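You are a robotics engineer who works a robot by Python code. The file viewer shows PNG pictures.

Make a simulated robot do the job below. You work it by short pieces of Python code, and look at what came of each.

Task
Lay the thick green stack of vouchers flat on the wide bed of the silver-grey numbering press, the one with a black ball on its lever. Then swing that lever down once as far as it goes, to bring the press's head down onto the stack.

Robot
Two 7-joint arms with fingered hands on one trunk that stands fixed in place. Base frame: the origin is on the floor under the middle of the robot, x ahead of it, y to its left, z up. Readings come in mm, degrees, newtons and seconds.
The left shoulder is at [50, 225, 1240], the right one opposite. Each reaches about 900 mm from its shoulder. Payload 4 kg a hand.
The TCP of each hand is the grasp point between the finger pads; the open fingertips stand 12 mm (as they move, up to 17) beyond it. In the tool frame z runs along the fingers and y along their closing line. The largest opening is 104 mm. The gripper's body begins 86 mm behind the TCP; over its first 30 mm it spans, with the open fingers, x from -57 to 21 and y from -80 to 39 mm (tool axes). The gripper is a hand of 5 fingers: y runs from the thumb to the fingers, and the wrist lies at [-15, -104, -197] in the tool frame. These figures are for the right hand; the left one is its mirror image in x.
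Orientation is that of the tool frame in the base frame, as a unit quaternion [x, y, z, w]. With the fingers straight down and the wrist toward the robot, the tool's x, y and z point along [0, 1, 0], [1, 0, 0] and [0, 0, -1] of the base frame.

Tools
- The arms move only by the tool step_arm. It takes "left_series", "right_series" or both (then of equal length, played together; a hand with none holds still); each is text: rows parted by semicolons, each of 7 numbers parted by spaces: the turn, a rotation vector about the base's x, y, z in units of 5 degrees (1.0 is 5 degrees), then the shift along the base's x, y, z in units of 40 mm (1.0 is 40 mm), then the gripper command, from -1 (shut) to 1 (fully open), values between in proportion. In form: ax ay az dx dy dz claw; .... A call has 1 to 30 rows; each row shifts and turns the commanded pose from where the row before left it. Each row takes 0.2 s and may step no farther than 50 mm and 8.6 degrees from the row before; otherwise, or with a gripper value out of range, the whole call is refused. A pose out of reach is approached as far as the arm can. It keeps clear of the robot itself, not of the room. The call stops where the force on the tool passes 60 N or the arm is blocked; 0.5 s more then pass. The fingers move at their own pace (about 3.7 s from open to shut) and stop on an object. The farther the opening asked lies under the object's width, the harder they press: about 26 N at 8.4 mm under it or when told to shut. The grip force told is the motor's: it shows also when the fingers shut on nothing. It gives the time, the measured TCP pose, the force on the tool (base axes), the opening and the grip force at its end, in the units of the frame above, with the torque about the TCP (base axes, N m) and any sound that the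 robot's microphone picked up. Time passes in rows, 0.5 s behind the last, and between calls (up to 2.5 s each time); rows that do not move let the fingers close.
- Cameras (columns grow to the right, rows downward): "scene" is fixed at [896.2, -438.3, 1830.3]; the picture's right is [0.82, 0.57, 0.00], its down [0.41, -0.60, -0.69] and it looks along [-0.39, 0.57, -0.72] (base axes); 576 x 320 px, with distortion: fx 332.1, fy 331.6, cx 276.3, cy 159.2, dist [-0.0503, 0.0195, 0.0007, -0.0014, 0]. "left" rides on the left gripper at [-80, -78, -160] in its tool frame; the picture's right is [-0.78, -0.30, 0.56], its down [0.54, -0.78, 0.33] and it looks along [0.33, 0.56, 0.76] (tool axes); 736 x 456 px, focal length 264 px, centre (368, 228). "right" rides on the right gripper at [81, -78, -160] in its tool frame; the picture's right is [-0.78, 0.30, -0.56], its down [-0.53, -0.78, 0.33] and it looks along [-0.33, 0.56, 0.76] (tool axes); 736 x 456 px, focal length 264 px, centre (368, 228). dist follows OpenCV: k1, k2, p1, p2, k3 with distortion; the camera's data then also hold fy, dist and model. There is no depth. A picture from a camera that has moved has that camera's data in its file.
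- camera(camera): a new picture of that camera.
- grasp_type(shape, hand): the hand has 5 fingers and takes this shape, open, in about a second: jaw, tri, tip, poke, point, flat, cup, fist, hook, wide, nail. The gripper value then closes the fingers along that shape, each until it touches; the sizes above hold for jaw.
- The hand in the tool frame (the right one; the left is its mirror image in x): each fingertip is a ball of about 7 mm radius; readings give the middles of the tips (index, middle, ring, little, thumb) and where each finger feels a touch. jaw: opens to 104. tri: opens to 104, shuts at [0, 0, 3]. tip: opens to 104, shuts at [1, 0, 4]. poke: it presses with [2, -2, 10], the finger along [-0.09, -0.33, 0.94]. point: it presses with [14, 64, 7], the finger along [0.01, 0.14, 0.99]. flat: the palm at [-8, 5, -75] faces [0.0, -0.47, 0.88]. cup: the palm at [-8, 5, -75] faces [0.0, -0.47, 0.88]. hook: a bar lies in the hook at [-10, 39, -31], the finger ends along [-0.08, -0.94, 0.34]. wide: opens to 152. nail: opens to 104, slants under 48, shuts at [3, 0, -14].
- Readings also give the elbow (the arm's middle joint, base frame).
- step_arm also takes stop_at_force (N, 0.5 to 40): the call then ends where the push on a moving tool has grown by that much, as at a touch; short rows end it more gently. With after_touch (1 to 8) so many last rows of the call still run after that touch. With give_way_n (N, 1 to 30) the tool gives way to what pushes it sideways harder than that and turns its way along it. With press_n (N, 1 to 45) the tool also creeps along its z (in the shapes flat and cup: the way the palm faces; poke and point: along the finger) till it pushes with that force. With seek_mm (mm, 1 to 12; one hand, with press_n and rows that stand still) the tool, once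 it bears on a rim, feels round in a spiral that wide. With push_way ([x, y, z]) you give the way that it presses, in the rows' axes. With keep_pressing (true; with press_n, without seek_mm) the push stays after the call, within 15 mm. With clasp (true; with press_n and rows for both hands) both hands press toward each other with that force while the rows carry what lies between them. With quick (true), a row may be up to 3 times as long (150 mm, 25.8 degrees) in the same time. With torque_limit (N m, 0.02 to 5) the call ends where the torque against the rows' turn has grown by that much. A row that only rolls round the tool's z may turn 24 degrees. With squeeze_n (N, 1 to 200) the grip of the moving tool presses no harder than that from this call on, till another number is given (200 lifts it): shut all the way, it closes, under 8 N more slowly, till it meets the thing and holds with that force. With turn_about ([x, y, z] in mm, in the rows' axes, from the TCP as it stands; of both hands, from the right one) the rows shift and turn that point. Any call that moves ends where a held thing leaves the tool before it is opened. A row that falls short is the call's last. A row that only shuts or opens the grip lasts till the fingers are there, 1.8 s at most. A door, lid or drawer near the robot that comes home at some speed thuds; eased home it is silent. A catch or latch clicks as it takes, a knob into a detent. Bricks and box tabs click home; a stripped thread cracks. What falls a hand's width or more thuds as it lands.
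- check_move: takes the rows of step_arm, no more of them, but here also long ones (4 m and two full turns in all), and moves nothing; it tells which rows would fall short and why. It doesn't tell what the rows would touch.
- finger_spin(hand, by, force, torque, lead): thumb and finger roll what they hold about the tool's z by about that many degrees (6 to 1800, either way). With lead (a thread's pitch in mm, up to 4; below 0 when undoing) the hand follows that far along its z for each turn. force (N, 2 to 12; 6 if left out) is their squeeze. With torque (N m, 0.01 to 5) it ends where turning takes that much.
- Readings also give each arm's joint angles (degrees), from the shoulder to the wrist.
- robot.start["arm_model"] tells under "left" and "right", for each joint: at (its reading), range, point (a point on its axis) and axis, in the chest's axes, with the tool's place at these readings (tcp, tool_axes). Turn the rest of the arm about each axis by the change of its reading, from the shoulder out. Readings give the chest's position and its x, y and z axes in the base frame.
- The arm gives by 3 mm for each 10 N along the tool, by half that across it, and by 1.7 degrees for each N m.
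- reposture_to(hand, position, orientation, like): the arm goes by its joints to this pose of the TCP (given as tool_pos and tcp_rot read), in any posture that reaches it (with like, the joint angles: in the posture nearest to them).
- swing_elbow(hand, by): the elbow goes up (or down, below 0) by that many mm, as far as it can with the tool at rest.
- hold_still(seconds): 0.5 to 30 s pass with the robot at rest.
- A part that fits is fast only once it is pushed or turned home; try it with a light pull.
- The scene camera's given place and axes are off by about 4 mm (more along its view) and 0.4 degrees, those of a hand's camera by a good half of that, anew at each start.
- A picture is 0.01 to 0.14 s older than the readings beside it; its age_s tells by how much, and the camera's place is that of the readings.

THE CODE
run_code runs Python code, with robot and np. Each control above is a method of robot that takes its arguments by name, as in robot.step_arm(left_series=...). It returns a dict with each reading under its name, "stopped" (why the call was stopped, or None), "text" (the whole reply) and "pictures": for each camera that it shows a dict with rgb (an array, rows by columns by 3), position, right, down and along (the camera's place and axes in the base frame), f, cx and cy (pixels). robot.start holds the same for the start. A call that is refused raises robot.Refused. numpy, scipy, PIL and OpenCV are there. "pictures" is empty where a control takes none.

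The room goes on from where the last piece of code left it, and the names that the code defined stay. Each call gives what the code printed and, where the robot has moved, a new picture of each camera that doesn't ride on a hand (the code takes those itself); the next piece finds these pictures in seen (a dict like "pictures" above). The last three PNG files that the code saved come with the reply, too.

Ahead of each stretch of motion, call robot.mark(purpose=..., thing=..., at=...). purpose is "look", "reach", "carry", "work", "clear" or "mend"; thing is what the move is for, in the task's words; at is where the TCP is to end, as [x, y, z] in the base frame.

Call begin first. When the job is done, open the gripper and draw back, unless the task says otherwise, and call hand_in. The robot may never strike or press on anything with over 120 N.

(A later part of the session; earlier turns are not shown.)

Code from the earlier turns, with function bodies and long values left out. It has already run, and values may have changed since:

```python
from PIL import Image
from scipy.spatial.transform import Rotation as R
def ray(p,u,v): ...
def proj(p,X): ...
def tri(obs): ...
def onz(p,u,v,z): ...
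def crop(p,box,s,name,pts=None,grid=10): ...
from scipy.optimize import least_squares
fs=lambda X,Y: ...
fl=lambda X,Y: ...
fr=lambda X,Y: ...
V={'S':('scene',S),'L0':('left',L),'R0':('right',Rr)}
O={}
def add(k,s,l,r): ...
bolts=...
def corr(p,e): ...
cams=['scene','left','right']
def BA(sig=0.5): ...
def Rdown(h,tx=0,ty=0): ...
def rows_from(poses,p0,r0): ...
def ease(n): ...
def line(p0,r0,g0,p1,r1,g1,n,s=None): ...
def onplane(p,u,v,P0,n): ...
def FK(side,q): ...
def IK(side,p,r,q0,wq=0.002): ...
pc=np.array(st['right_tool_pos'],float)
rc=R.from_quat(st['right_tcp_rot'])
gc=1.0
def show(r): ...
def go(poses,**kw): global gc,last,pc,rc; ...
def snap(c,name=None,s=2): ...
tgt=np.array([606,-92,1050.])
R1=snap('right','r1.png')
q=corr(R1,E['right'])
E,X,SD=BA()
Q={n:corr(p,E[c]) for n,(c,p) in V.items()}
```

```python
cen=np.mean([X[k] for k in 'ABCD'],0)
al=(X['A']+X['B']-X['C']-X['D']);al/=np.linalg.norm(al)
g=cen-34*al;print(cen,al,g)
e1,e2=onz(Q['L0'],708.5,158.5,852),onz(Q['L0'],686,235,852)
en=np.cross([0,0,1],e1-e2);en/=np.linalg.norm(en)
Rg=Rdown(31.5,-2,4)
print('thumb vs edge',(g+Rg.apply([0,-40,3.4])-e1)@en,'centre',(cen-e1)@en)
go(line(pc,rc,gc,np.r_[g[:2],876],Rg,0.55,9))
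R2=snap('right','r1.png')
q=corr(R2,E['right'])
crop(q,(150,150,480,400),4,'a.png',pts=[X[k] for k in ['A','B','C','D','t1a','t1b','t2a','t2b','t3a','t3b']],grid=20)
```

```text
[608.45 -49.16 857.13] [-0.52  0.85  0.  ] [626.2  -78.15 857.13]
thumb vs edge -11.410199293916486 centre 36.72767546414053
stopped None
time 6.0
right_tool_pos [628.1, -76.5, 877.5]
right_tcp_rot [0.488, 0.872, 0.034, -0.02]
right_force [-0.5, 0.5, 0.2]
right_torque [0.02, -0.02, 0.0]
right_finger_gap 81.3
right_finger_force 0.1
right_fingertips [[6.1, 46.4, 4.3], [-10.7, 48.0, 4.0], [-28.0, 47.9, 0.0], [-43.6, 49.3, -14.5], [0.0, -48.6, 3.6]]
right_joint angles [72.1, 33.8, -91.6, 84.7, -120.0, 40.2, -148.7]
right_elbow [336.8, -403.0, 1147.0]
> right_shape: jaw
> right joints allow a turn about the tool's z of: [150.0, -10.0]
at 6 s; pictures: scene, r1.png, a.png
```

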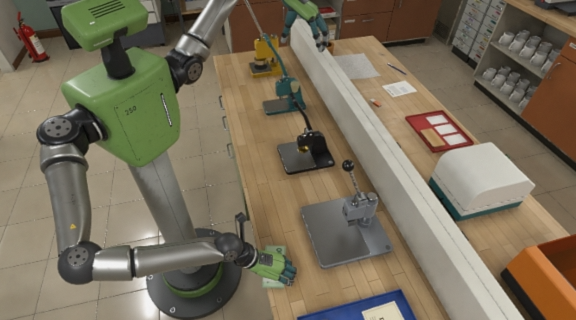

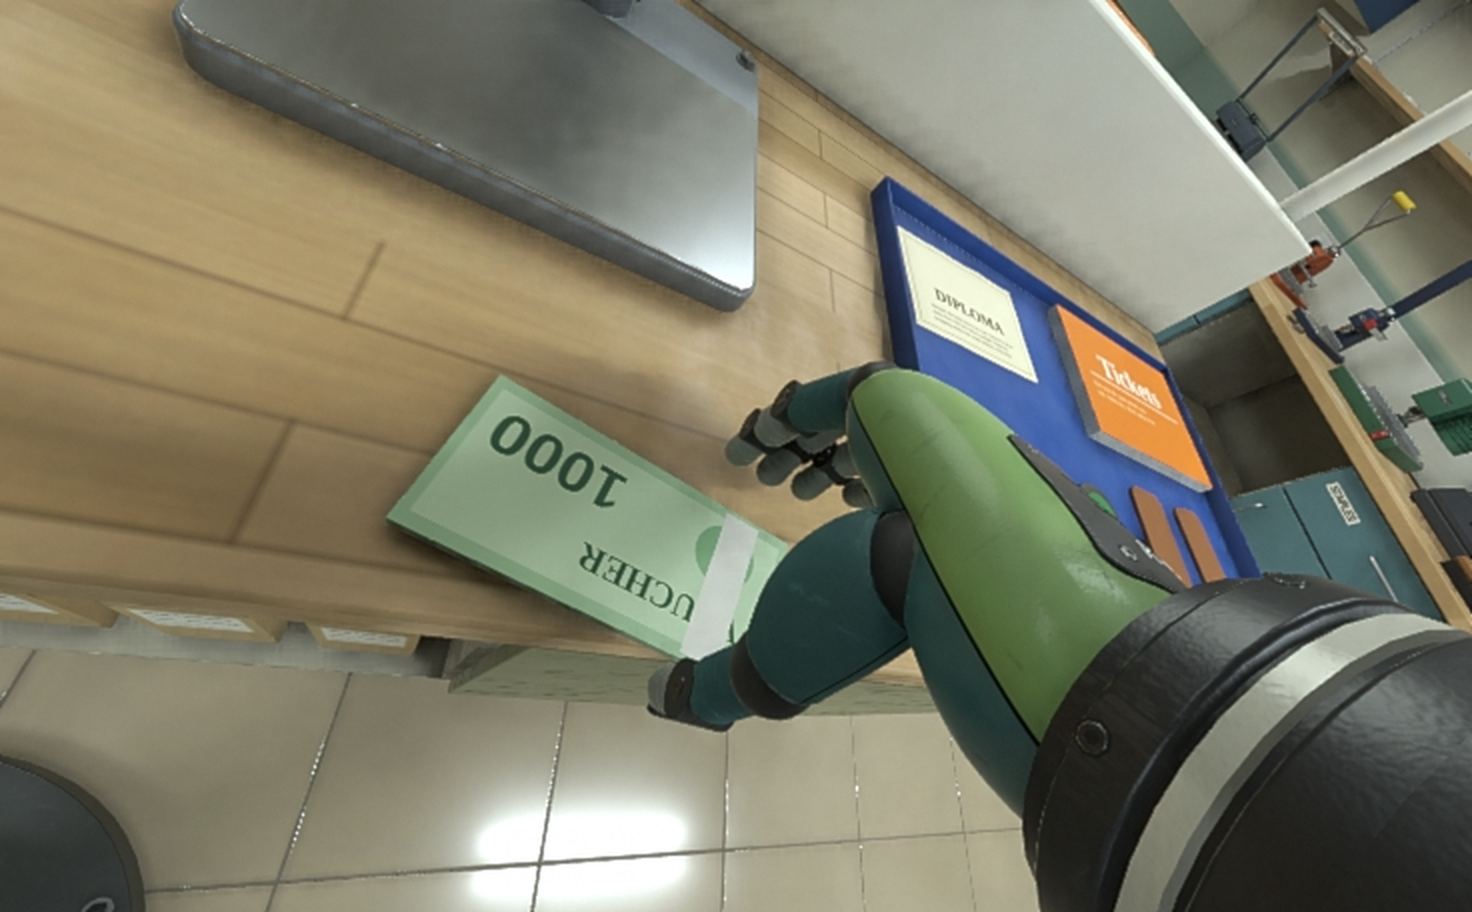

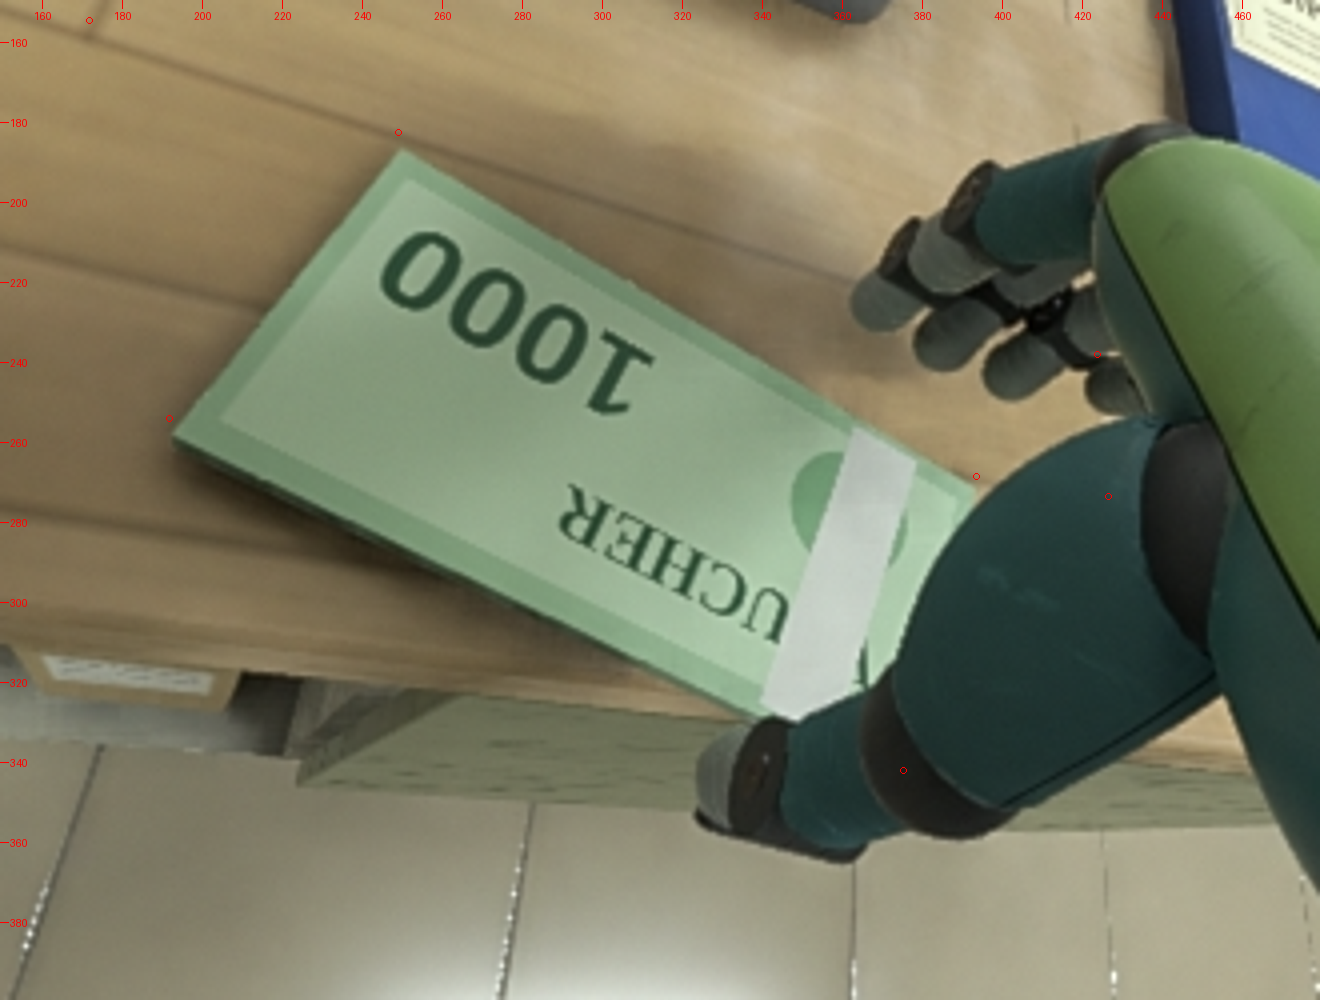

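```python
tp=np.array(last['right_tool_pos']);tr=R.from_quat(last['right_tcp_rot'])
tips=tp+tr.apply(last['right_fingertips'])
print(proj(corr(R2,np.zeros(6)),tips));print(proj(q,tips))
print(tr.inv().apply(R2['position']-tp),tr.inv().apply(R2['along']),tr.inv().apply(R2['right']))
print('rot err',np.degrees((rc.inv()*tr).as_rotvec()))
for i in range(3):
    r=robot.camera(camera='right');p=r['pictures']['right'];print(p['position'],p['along'],r.get('right_tool_pos'))
crop(q,(100,110,270,290),6,'a.png')
crop(q,(310,200,440,370),7,'b.png',pts=tips)
crop(q,(70,0,400,170),4,'c.png',grid=20)
```

```text
[[373.11 224.36]
 [388.92 233.35]
 [406.68 242.5 ]
 [431.85 245.72]
 [338.75 343.69]]
[[371.18 222.76]
 [386.82 231.67]
 [404.36 240.72]
 [429.11 243.85]
 [336.9  339.33]]
[  81.74  -78.75 -159.77] [-0.33  0.55  0.76] [-0.78  0.3  -0.56]
rot err [-0.28 -0.09 -0.12]
[ 518.5  -60.7 1039.2] [ 0.65  0.07 -0.76] None
[ 518.5  -60.7 1039.2] [ 0.65  0.07 -0.76] None
[ 518.5  -60.7 1039.2] [ 0.65  0.07 -0.76] None
at 6 s; pictures: a.png, b.png, c.png
```

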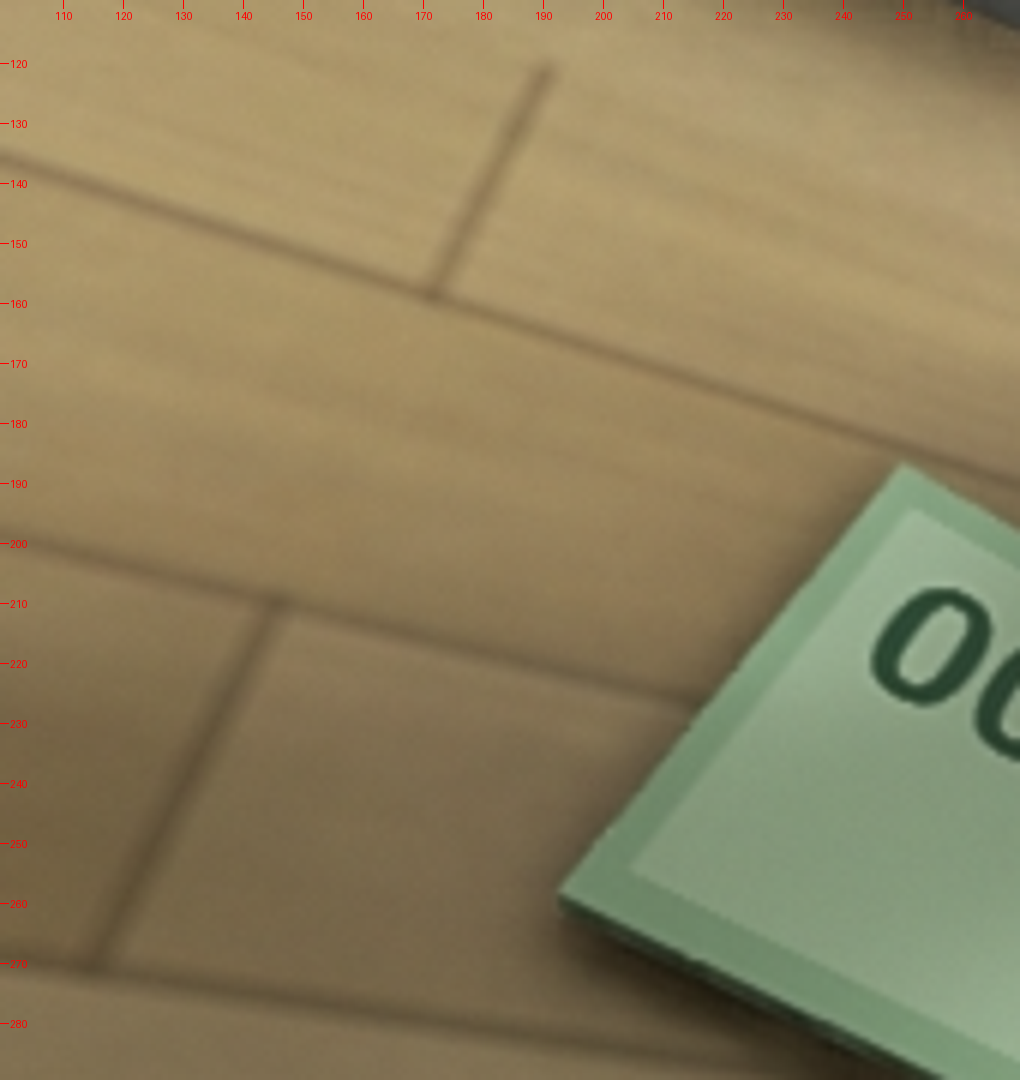

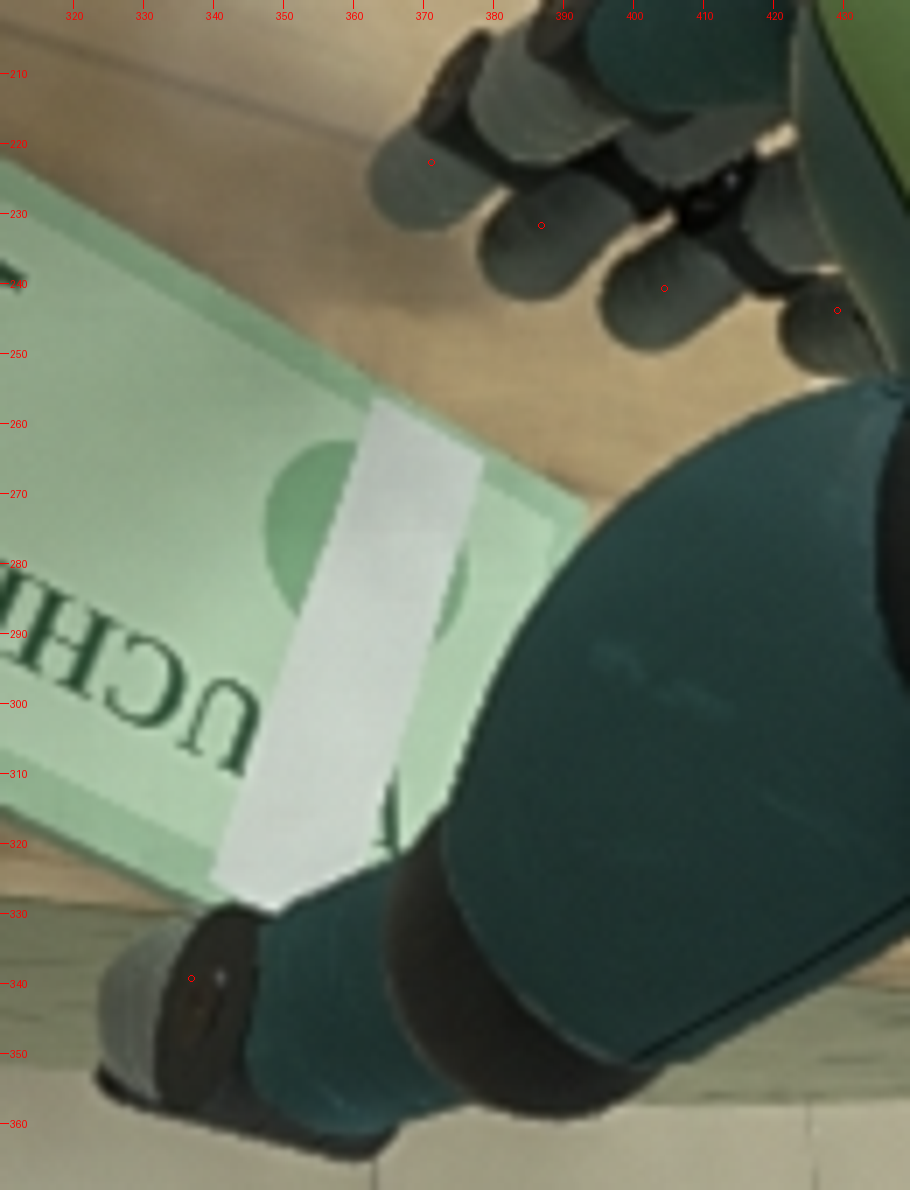

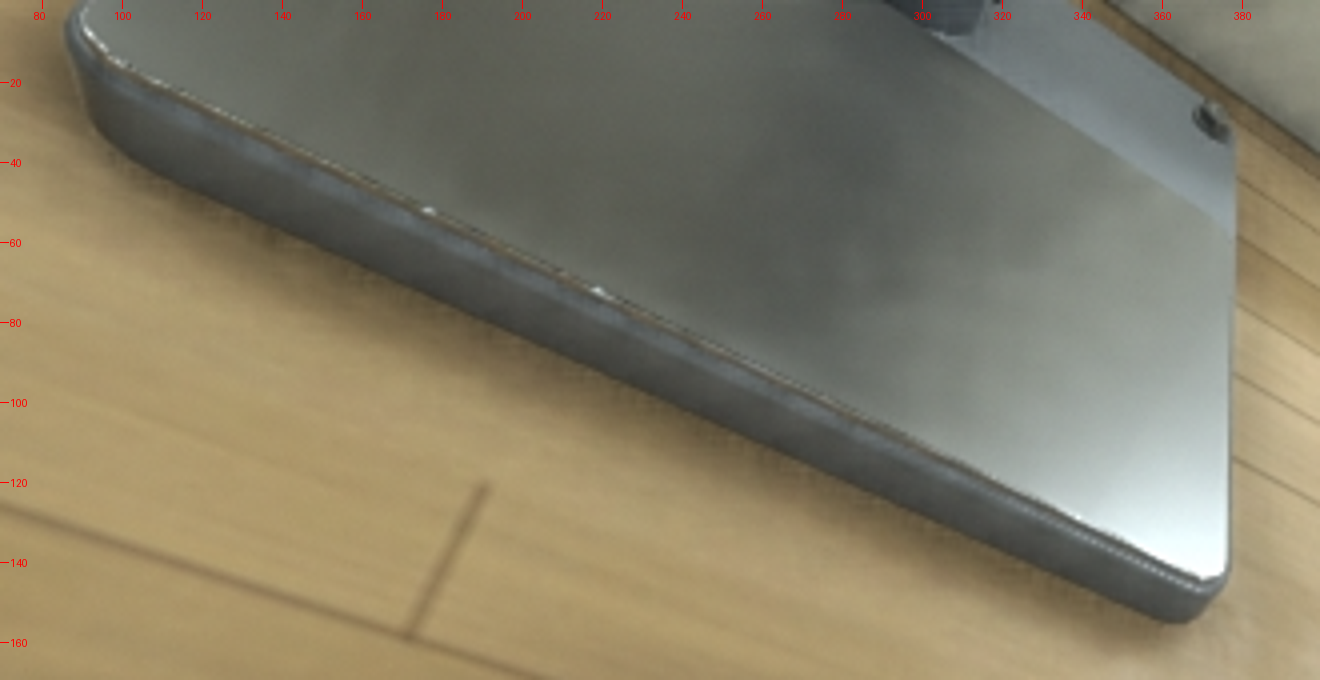

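```python
V['R2']=('right',R2)
for k,uv in {'A':(250,186),'B':(192.5,258),'D':(393.3,271.5),'t1a':(115.3,271),'t1b':(146,209.5),'t2a':(171.6,159),'t2b':(190.7,120),'screwR':(372.3,27.8),'d1':(448.5,112.3),'d2':(456.7,159.7),'d4':(518.5,190.5)}.items():O[k]['R2']=uv
known=[('R2',tips[i],uv,1.2) for i,uv in enumerate([(370.3,224.3),(385.7,234.3),(402.5,242),(428.5,245.5),(335,343)])]
def BA(sig=0.5):
    keys=list(O);vn=list(V);nv=len(vn)
    X0=np.array([tri([(V[n][1],*uv) for n,uv in O[k].items()])[0] for k in keys])
    o=21+6*nv
    x0=np.r_[np.zeros(18),245,-12,45,np.zeros(6*nv),X0.ravel()]
    idx={n:[i for i,k in enumerate(keys) if n in O[k]] for n in V}
    uv={n:np.array([O[keys[i]][n] for i in idx[n]]) for n in V}
    w={n:np.array([0.5 if keys[i].startswith('bed') else 1 for i in idx[n]])[:,None] for n in V}
    tb=[i for i,k in enumerate(keys) if k[0]=='t']
    def mk(x):
        E={c:x[6*i:6*i+6] for i,c in enumerate(cams)}
        return E,{n:corr(V[n][1],E[V[n][0]]+x[21+6*j:27+6*j]) for j,n in enumerate(vn)}
    def f(x):
        E,Q=mk(x);X=x[o:].reshape(-1,3);res=[]
        for n in V:
            if idx[n]:res.append(((proj(Q[n],X[idx[n]])-uv[n])*w[n]/sig).ravel())
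        for n,j,u in bolts:
            a=np.radians(x[19]+60*j);res.append((proj(Q[n],[x[18]*np.cos(a),x[18]*np.sin(a),x[20]])[0]-u)/sig)
        for n,P3,u,s in known:res.append((proj(Q[n],P3)[0]-u)/s)
        res.append(E['scene']/[3,3,6,.3,.3,.3]);res.append(E['left']/[2,2,3,.2,.2,.2]);res.append(E['right']/[2,2,3,.2,.2,.2])
        res.append((x[21:o].reshape(-1,6)/[.7,.7,.7,.1,.1,.1]).ravel())
        res.append((X[tb,2]-X[tb,2].mean())/.1);res.append((X[:4,2]-X[:4,2].mean())/.1)
        return np.concatenate(res)
    s=least_squares(f,x0,loss='soft_l1',f_scale=2)
    x=s.x;E,Q=mk(x)
    print('rms',np.sqrt(np.mean(s.fun**2)),E,x[18:21],x[21:o].reshape(-1,6))
    return E,Q,dict(zip(keys,x[o:].reshape(-1,3)))
E,Q,X=BA()
for k in X:print(k,X[k])
Hh=Rdown(31.5)
for k in 'ABCD':print(k,Hh.inv().apply(X[k]-tp))
print(Hh.inv().apply(tips-tp))
```

```text
rms 0.4975598830682951 {'scene': array([ 0.2 ,  1.73,  2.34,  0.38, -0.37,  0.53]), 'left': array([-0.7 , -0.29,  0.88,  0.19, -0.15, -0.23]), 'right': array([ 2.01,  0.42, -1.58, -0.06,  0.1 ,  0.  ])} [244.47 -13.1   45.05] [[ 0.01  0.09  0.03  0.04 -0.04  0.05]
 [-0.08 -0.04  0.05  0.04 -0.04 -0.05]
 [-0.29  0.12  0.01  0.03 -0.03  0.03]
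 [ 0.28  0.55 -0.27 -0.09  0.04 -0.07]
 [ 0.23 -0.64  0.17  0.03  0.01  0.03]]
A [602.4   26.83 854.73]
B [546.    -7.78 854.73]
C [ 619.39 -127.46  854.73]
D [674.96 -92.89 854.73]
ball [ 707.63  163.78 1180.29]
coltop [ 777.39  243.42 1013.22]
ramtop [ 738.94  197.93 1001.97]
bedFL [563.49 175.87 865.41]
bedFR [738.79  21.95 865.63]
bedBR [845.97 146.2  868.84]
bedBL [674.2  296.97 870.91]
t1a [512.4    4.16 849.27]
t1b [538.85  34.12 849.28]
t2a [566.98  65.75 849.27]
t2b [592.99  95.59 849.28]
t3a [ 712.6  -118.6   849.28]
t3b [739.28 -88.93 849.28]
d1 [964.15  52.78 853.98]
d2 [895.31 -27.25 853.94]
d3 [1079.99  -42.61  851.56]
d4 [1010.34 -122.94  854.58]
u1 [ 833.33 -127.56  862.21]
u2 [ 888.81 -176.35  862.88]
u3 [ 945.79 -226.8   861.65]
pinL [ 739.09  227.35 1012.32]
pinR [ 768.54  202.54 1011.37]
dieFL [714.02 203.17 903.48]
dieFR [746.79 173.59 904.87]
screwL [721.04 338.92 872.72]
screwR [880.87 198.52 870.39]
label [722.47 180.16 962.22]
A [101.53  32.08  22.77]
B [101.49 -34.1   22.77]
C [-38.9  -34.06  22.77]
D [-38.46  31.39  22.77]
[[  6.34  46.52   2.03]
 [-10.44  48.14   2.81]
 [-27.97  47.92   0.  ]
 [-44.52  48.77 -13.45]
 [  0.28 -48.42   5.52]]
at 6 s; pictures: none, as the robot has not moved
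```

```python
p1=pc+Hh.apply([-2,-0.7,0]);
robot.mark(purpose='reach',thing='thick green stack of vouchers',at=[628,-78,859])
poses=[(pc+(p1-pc)*f-[0,0,dz],Rg,gc) for f,dz in [(.4,4),(.8,9),(1,13),(1,15.5),(1,17),(1,18.2),(1,19.4),(1,20.6),(1,21.8),(1,23)]]
go(poses,stop_at_force=3,squeeze_n=14)
R3=snap('right');crop(R3,(150,150,480,400),4,'a.png',grid=20)
```

```text
stopped stopped in row 8 (right hand): the force on the tool changed by as much as was asked; the commanded pose now lies on the row's line, as far along as the tool got
time 8.0
right_tool_pos [629.2, -80.2, 859.9]
right_tcp_rot [0.488, 0.872, 0.035, -0.02]
right_force [-0.3, -0.4, 1.0]
right_torque [-0.01, -0.04, -0.02]
right_finger_gap 81.1
right_finger_force 0.0
right_fingertips [[6.1, 46.4, 4.3], [-10.7, 48.0, 4.0], [-28.0, 47.9, 0.0], [-43.6, 49.3, -14.5], [0.0, -48.6, 3.6]]
right_joint angles [70.6, 33.4, -92.0, 83.1, -120.8, 38.3, -149.1]
right_elbow [338.2, -402.5, 1137.4]
> right_shape: jaw
> right_touch: [-, [-15.2, 47.4, 12.9], -, -, -]
> right joints allow a turn about the tool's z of: [150.0, -10.0]
> stopped in row 8 (right hand): the force on the tool changed by as much as was asked; the commanded pose now lies on the row's line, as far along as the tool got
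at 8 s; pictures: scene, a.png
```

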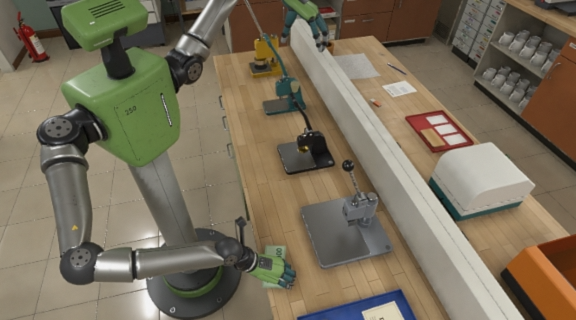

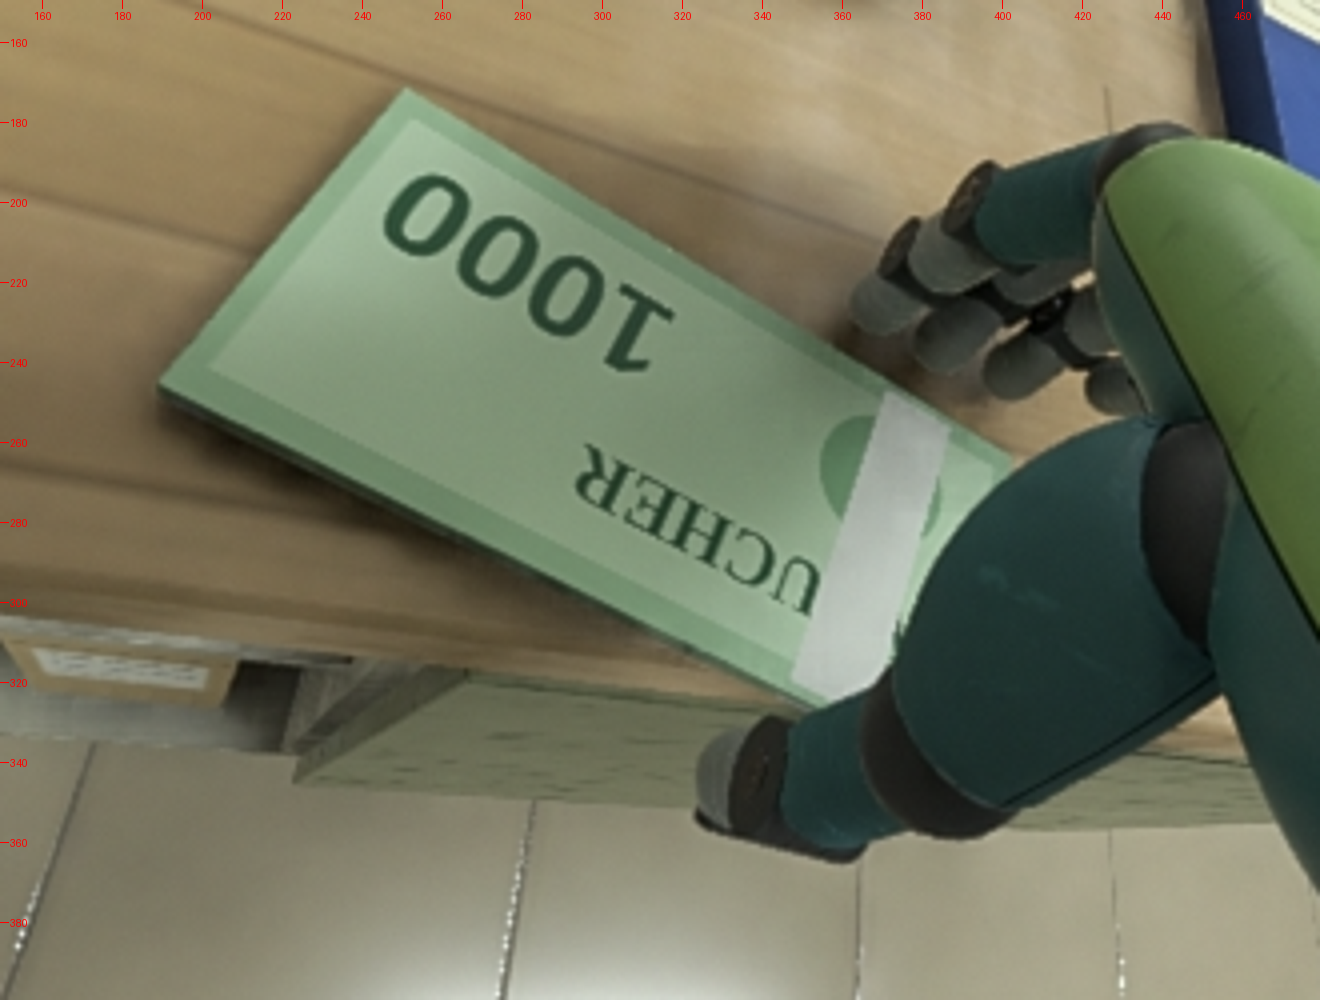

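```python
go([(pc,rc,0.0)]*3,squeeze_n=14)
R4=snap('right');crop(R4,(150,150,480,400),4,'a.png',grid=20)
L4=snap('left');crop(L4,(600,110,736,250),7,'b.png',grid=20)
```

```text
stopped None
time 9.7
right_tool_pos [628.7, -80.6, 864.3]
right_tcp_rot [0.487, 0.872, 0.039, -0.019]
right_force [-1.9, 0.8, 5.9]
right_torque [0.06, -0.23, 0.04]
right_finger_gap 54.9
right_finger_force 10.3
right_fingertips [[5.8, 34.6, 3.7], [-11.4, 37.4, 3.1], [-27.3, 35.4, -0.2], [-42.9, 31.9, -12.3], [1.4, -34.0, 3.3]]
right_joint angles [70.7, 33.8, -91.9, 83.6, -121.0, 38.2, -149.0]
right_elbow [334.8, -403.6, 1137.2]
> right_mean force: [-1.02, 0.14, 3.3]
> right_shape: jaw
> right_touch: [[9.2, 36.2, 11.2], [-10.2, 36.2, 9.0], [-30.5, 35.6, 8.2], -, [0.3, -28.6, 2.6]]
> right joints allow a turn about the tool's z of: [150.0, -10.0]
at 10 s; pictures: scene, a.png, b.png
```

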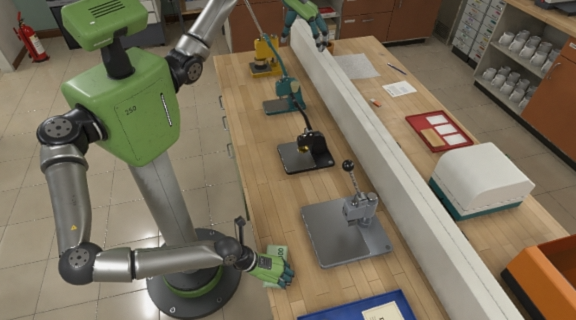

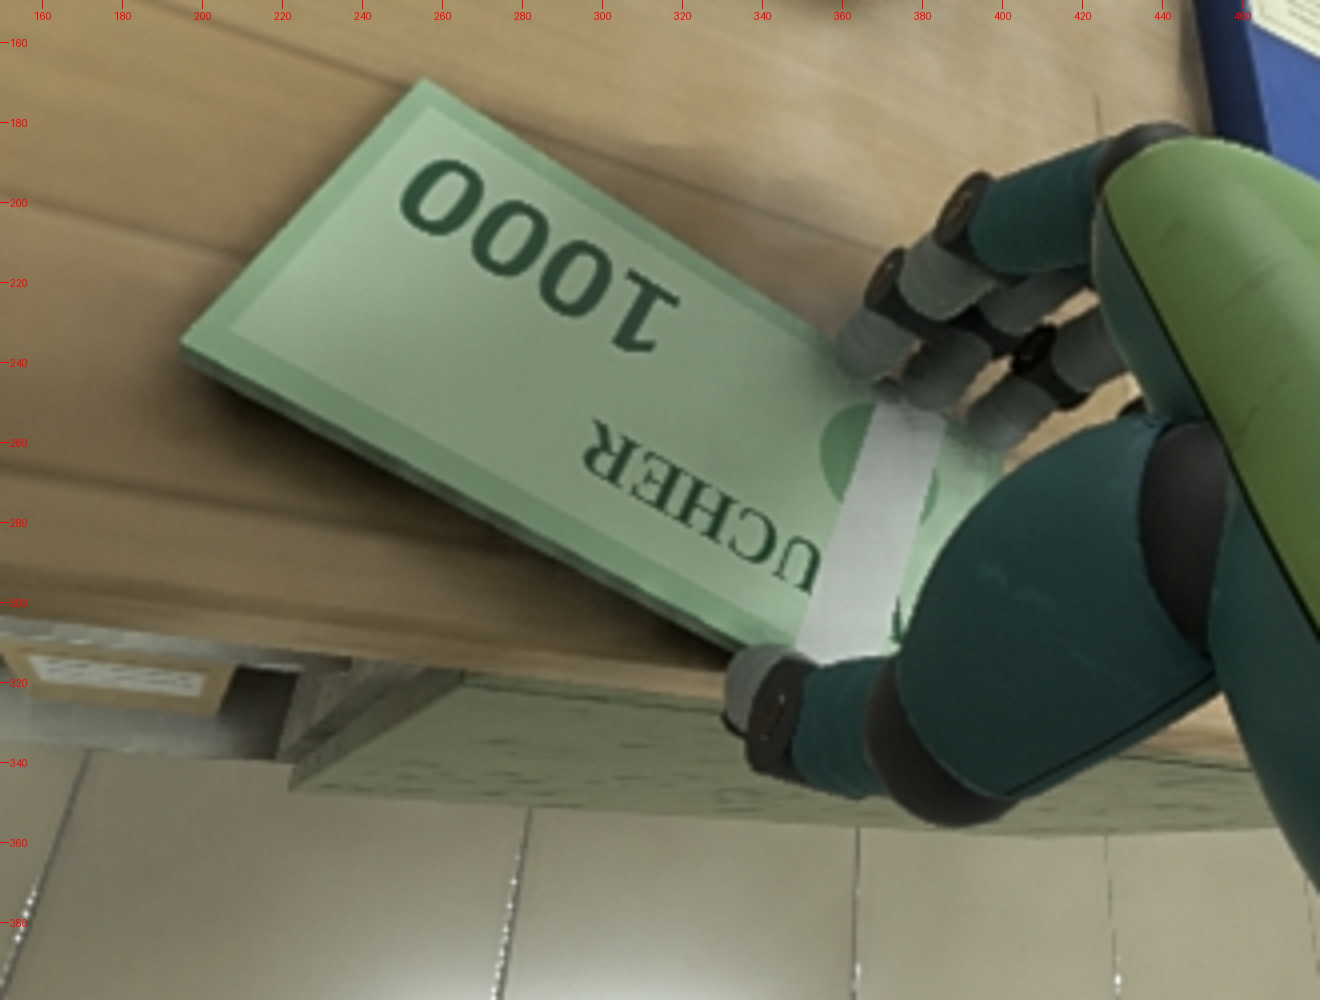

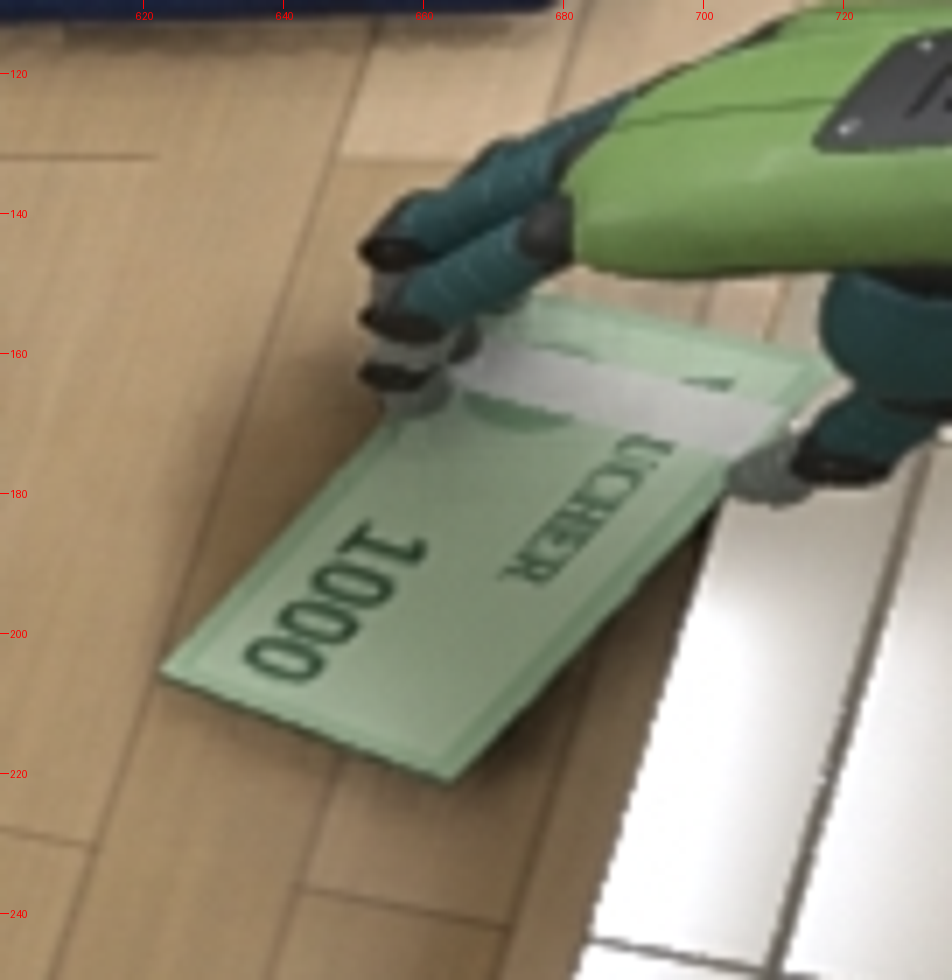

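```python
print(FK('right',[70.6,33.4,-92.0,83.1,-120.8,38.3,-149.1])[0],FK('right',last['right_joint angles'])[0])
print(last['text'])
r=robot.hold_still(seconds=0.6);show(r)
print(FK('right',r['right_joint angles'])[0])
R5=snap('right');crop(R5,(150,150,480,400),4,'a.png',grid=20)
crop(R5,(310,200,440,360),7,'b.png')
```

```text
[628.88 -79.44 861.27] [628.79 -80.6  863.87]
time: 9.7
left_tool_pos: [450.5, 338.2, 1381.6]
left_tcp_rot: [0.654, 0.756, 0.0, 0.001]
left_force: [0.5, -0.4, 0.0]
left_mean force: [0.19, 0.1, -0.04]
left_torque: [-0.01, 0.01, 0.02]
left_finger_gap: 103.5
left_finger_force: 0.0
left_shape: jaw
left_fingertips: [[-6.0, 58.2, 3.3], [10.7, 59.4, 4.7], [28.1, 59.6, -0.2], [43.4, 57.0, -18.4], [0.1, -58.7, 1.6]]
left_joint angles: [-5.9, 125.8, 41.8, 101.1, 109.9, -81.8, 40.6]
left_elbow: [86.4, 501.4, 1455.5]
right_tool_pos: [628.7, -80.6, 864.3]
right_tcp_rot: [0.487, 0.872, 0.039, -0.019]
right_force: [-1.9, 0.8, 5.9]
right_mean force: [-1.02, 0.14, 3.3]
right_torque: [0.06, -0.23, 0.04]
right_finger_gap: 54.9
right_finger_force: 10.3
right_shape: jaw
right_fingertips: [[5.8, 34.6, 3.7], [-11.4, 37.4, 3.1], [-27.3, 35.4, -0.2], [-42.9, 31.9, -12.3], [1.4, -34.0, 3.3]]
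right_touch: [[9.2, 36.2, 11.2], [-10.2, 36.2, 9.0], [-30.5, 35.6, 8.2], -, [0.3, -28.6, 2.6]]
right_joint angles: [70.7, 33.8, -91.9, 83.6, -121.0, 38.2, -149.0]
right_elbow: [334.8, -403.6, 1137.2]
right joints allow a turn about the tool's z of: [150.0, -10.0]
chest position: [0.0, 0.1, 1240.5]
chest axes: [[1.0, 0.0, 0.0004], [0.0, 1.0, -0.0001], [-0.0004, 0.0001, 1.0]]
stopped None
time 10.3
right_tool_pos [628.8, -80.5, 864.4]
right_tcp_rot [0.488, 0.872, 0.037, -0.017]
right_force [-1.5, -0.9, 5.5]
right_torque [0.1, -0.21, 0.02]
right_finger_gap 54.6
right_finger_force 8.8
right_fingertips [[5.8, 34.6, 3.7], [-11.4, 37.4, 3.1], [-27.3, 35.4, -0.2], [-42.9, 31.9, -12.3], [0.8, -34.6, 3.3]]
right_joint angles [70.7, 33.8, -91.9, 83.6, -121.0, 38.2, -149.0]
right_elbow [334.8, -403.6, 1137.2]
> right_mean force: [-1.55, 0.48, 5.58]
> right_shape: jaw
> right_touch: [[9.0, 35.3, 11.9], [-10.1, 35.6, 10.2], [-30.9, 35.5, 7.8], -, [1.3, -28.6, 2.5]]
[628.79 -80.6  863.87]
at 10 s; pictures: scene, a.png, b.png
```

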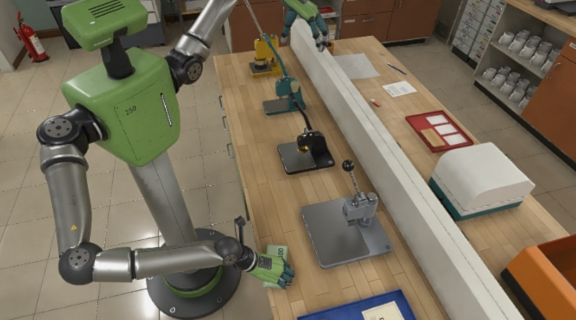

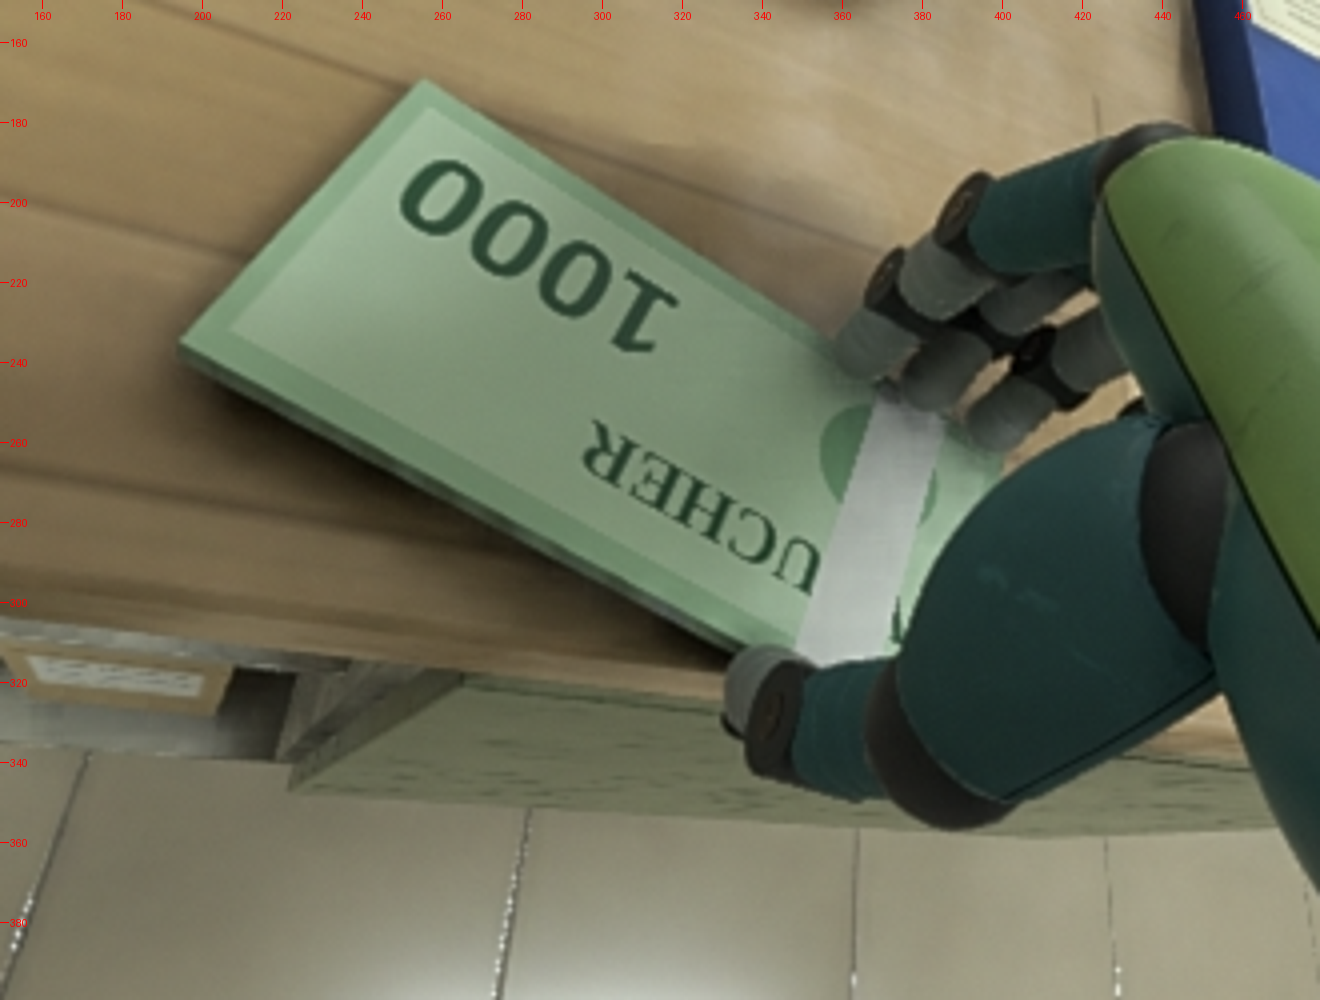

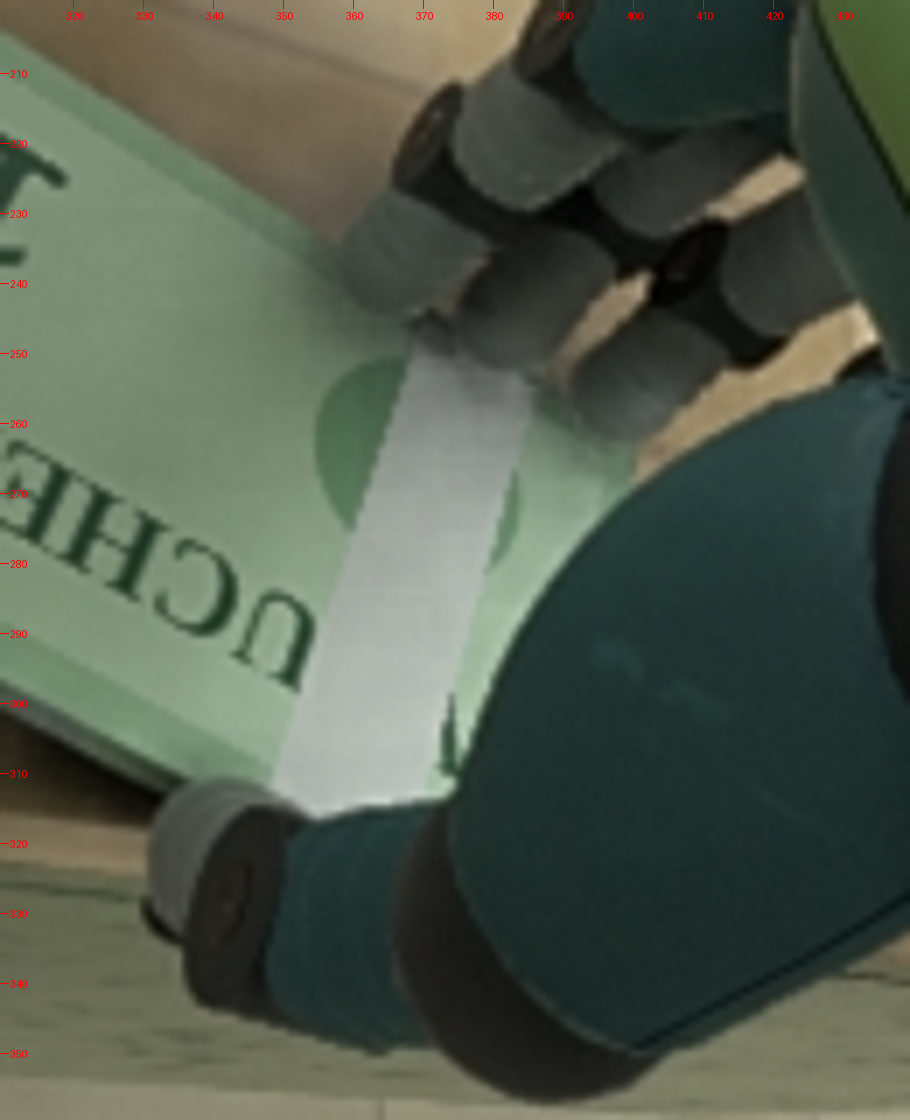

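```python
def avg(c,n=6):
    ps_=[robot.camera(camera=c)['pictures'][c] for i in range(n)]
    p=dict(ps_[-1]);p['rgb']=np.mean([x['rgb'] for x in ps_],0).round().astype(np.uint8);return p
R5=avg('right')
def bright(p,g=0.6):
    q=dict(p);q['rgb']=(255*(p['rgb']/255.)**g).astype(np.uint8);return q
crop(bright(R5),(180,220,250,275),16,'a.png',grid=5)
crop(bright(R3),(180,225,250,280),16,'b.png',grid=5)
# camera motion from the table's texture
from scipy.ndimage import map_coordinates,gaussian_filter
def hp(p):
    g=p['rgb'].astype(float).mean(2);return np.log(gaussian_filter(g,1.0)+5)-np.log(gaussian_filter(g,5)+5)
pix=[(u,v) for u in range(10,440,2) for v in range(30,290,2) if (u<165 and v>0.47*u+15) or (165<=u<230 and 0.47*u+15<v<165) or (385<u<430 and 70<v<165)]
W=np.array([onz(Q['R2'],u,v,849.3) for u,v in pix]);ref=hp(R2)[[v for u,v in pix],[u for u,v in pix]]
def reg(p):
    h=hp(p)
    def f(e):
        uv=proj(corr(p,E['right']+e),W);return np.r_[(map_coordinates(h,[uv[:,1],uv[:,0]],order=1,mode='nearest')-ref)/0.03,e/[1,1,1,.15,.15,.15]]
    s=least_squares(f,np.zeros(6),loss='soft_l1',diff_step=None,x_scale=[1,1,1,.2,.2,.2]);return corr(p,E['right']+s.x),s.x
for n,p in [('R3',R3),('R5',R5)]:
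    Q[n],e=reg(p);print(n,e,Q[n]['position'])
    A2=np.stack([Q['R2'][k] for k in ['right','down','along']],1);An=np.stack([Q[n][k] for k in ['right','down','along']],1)
    print('tcp',Q[n]['position']+An@A2.T@(tp-Q['R2']['position']))
```

```text
R3 [-1.28  0.53  0.29 -0.03  0.1   0.05] [ 519.49  -64.98 1024.17]
tcp [628.72 -79.49 860.34]
R5 [-1.1  -0.03 -0.03  0.01  0.09  0.08] [ 518.2   -65.94 1027.03]
tcp [628.59 -79.75 863.91]
at 10 s; pictures: a.png, b.png
```

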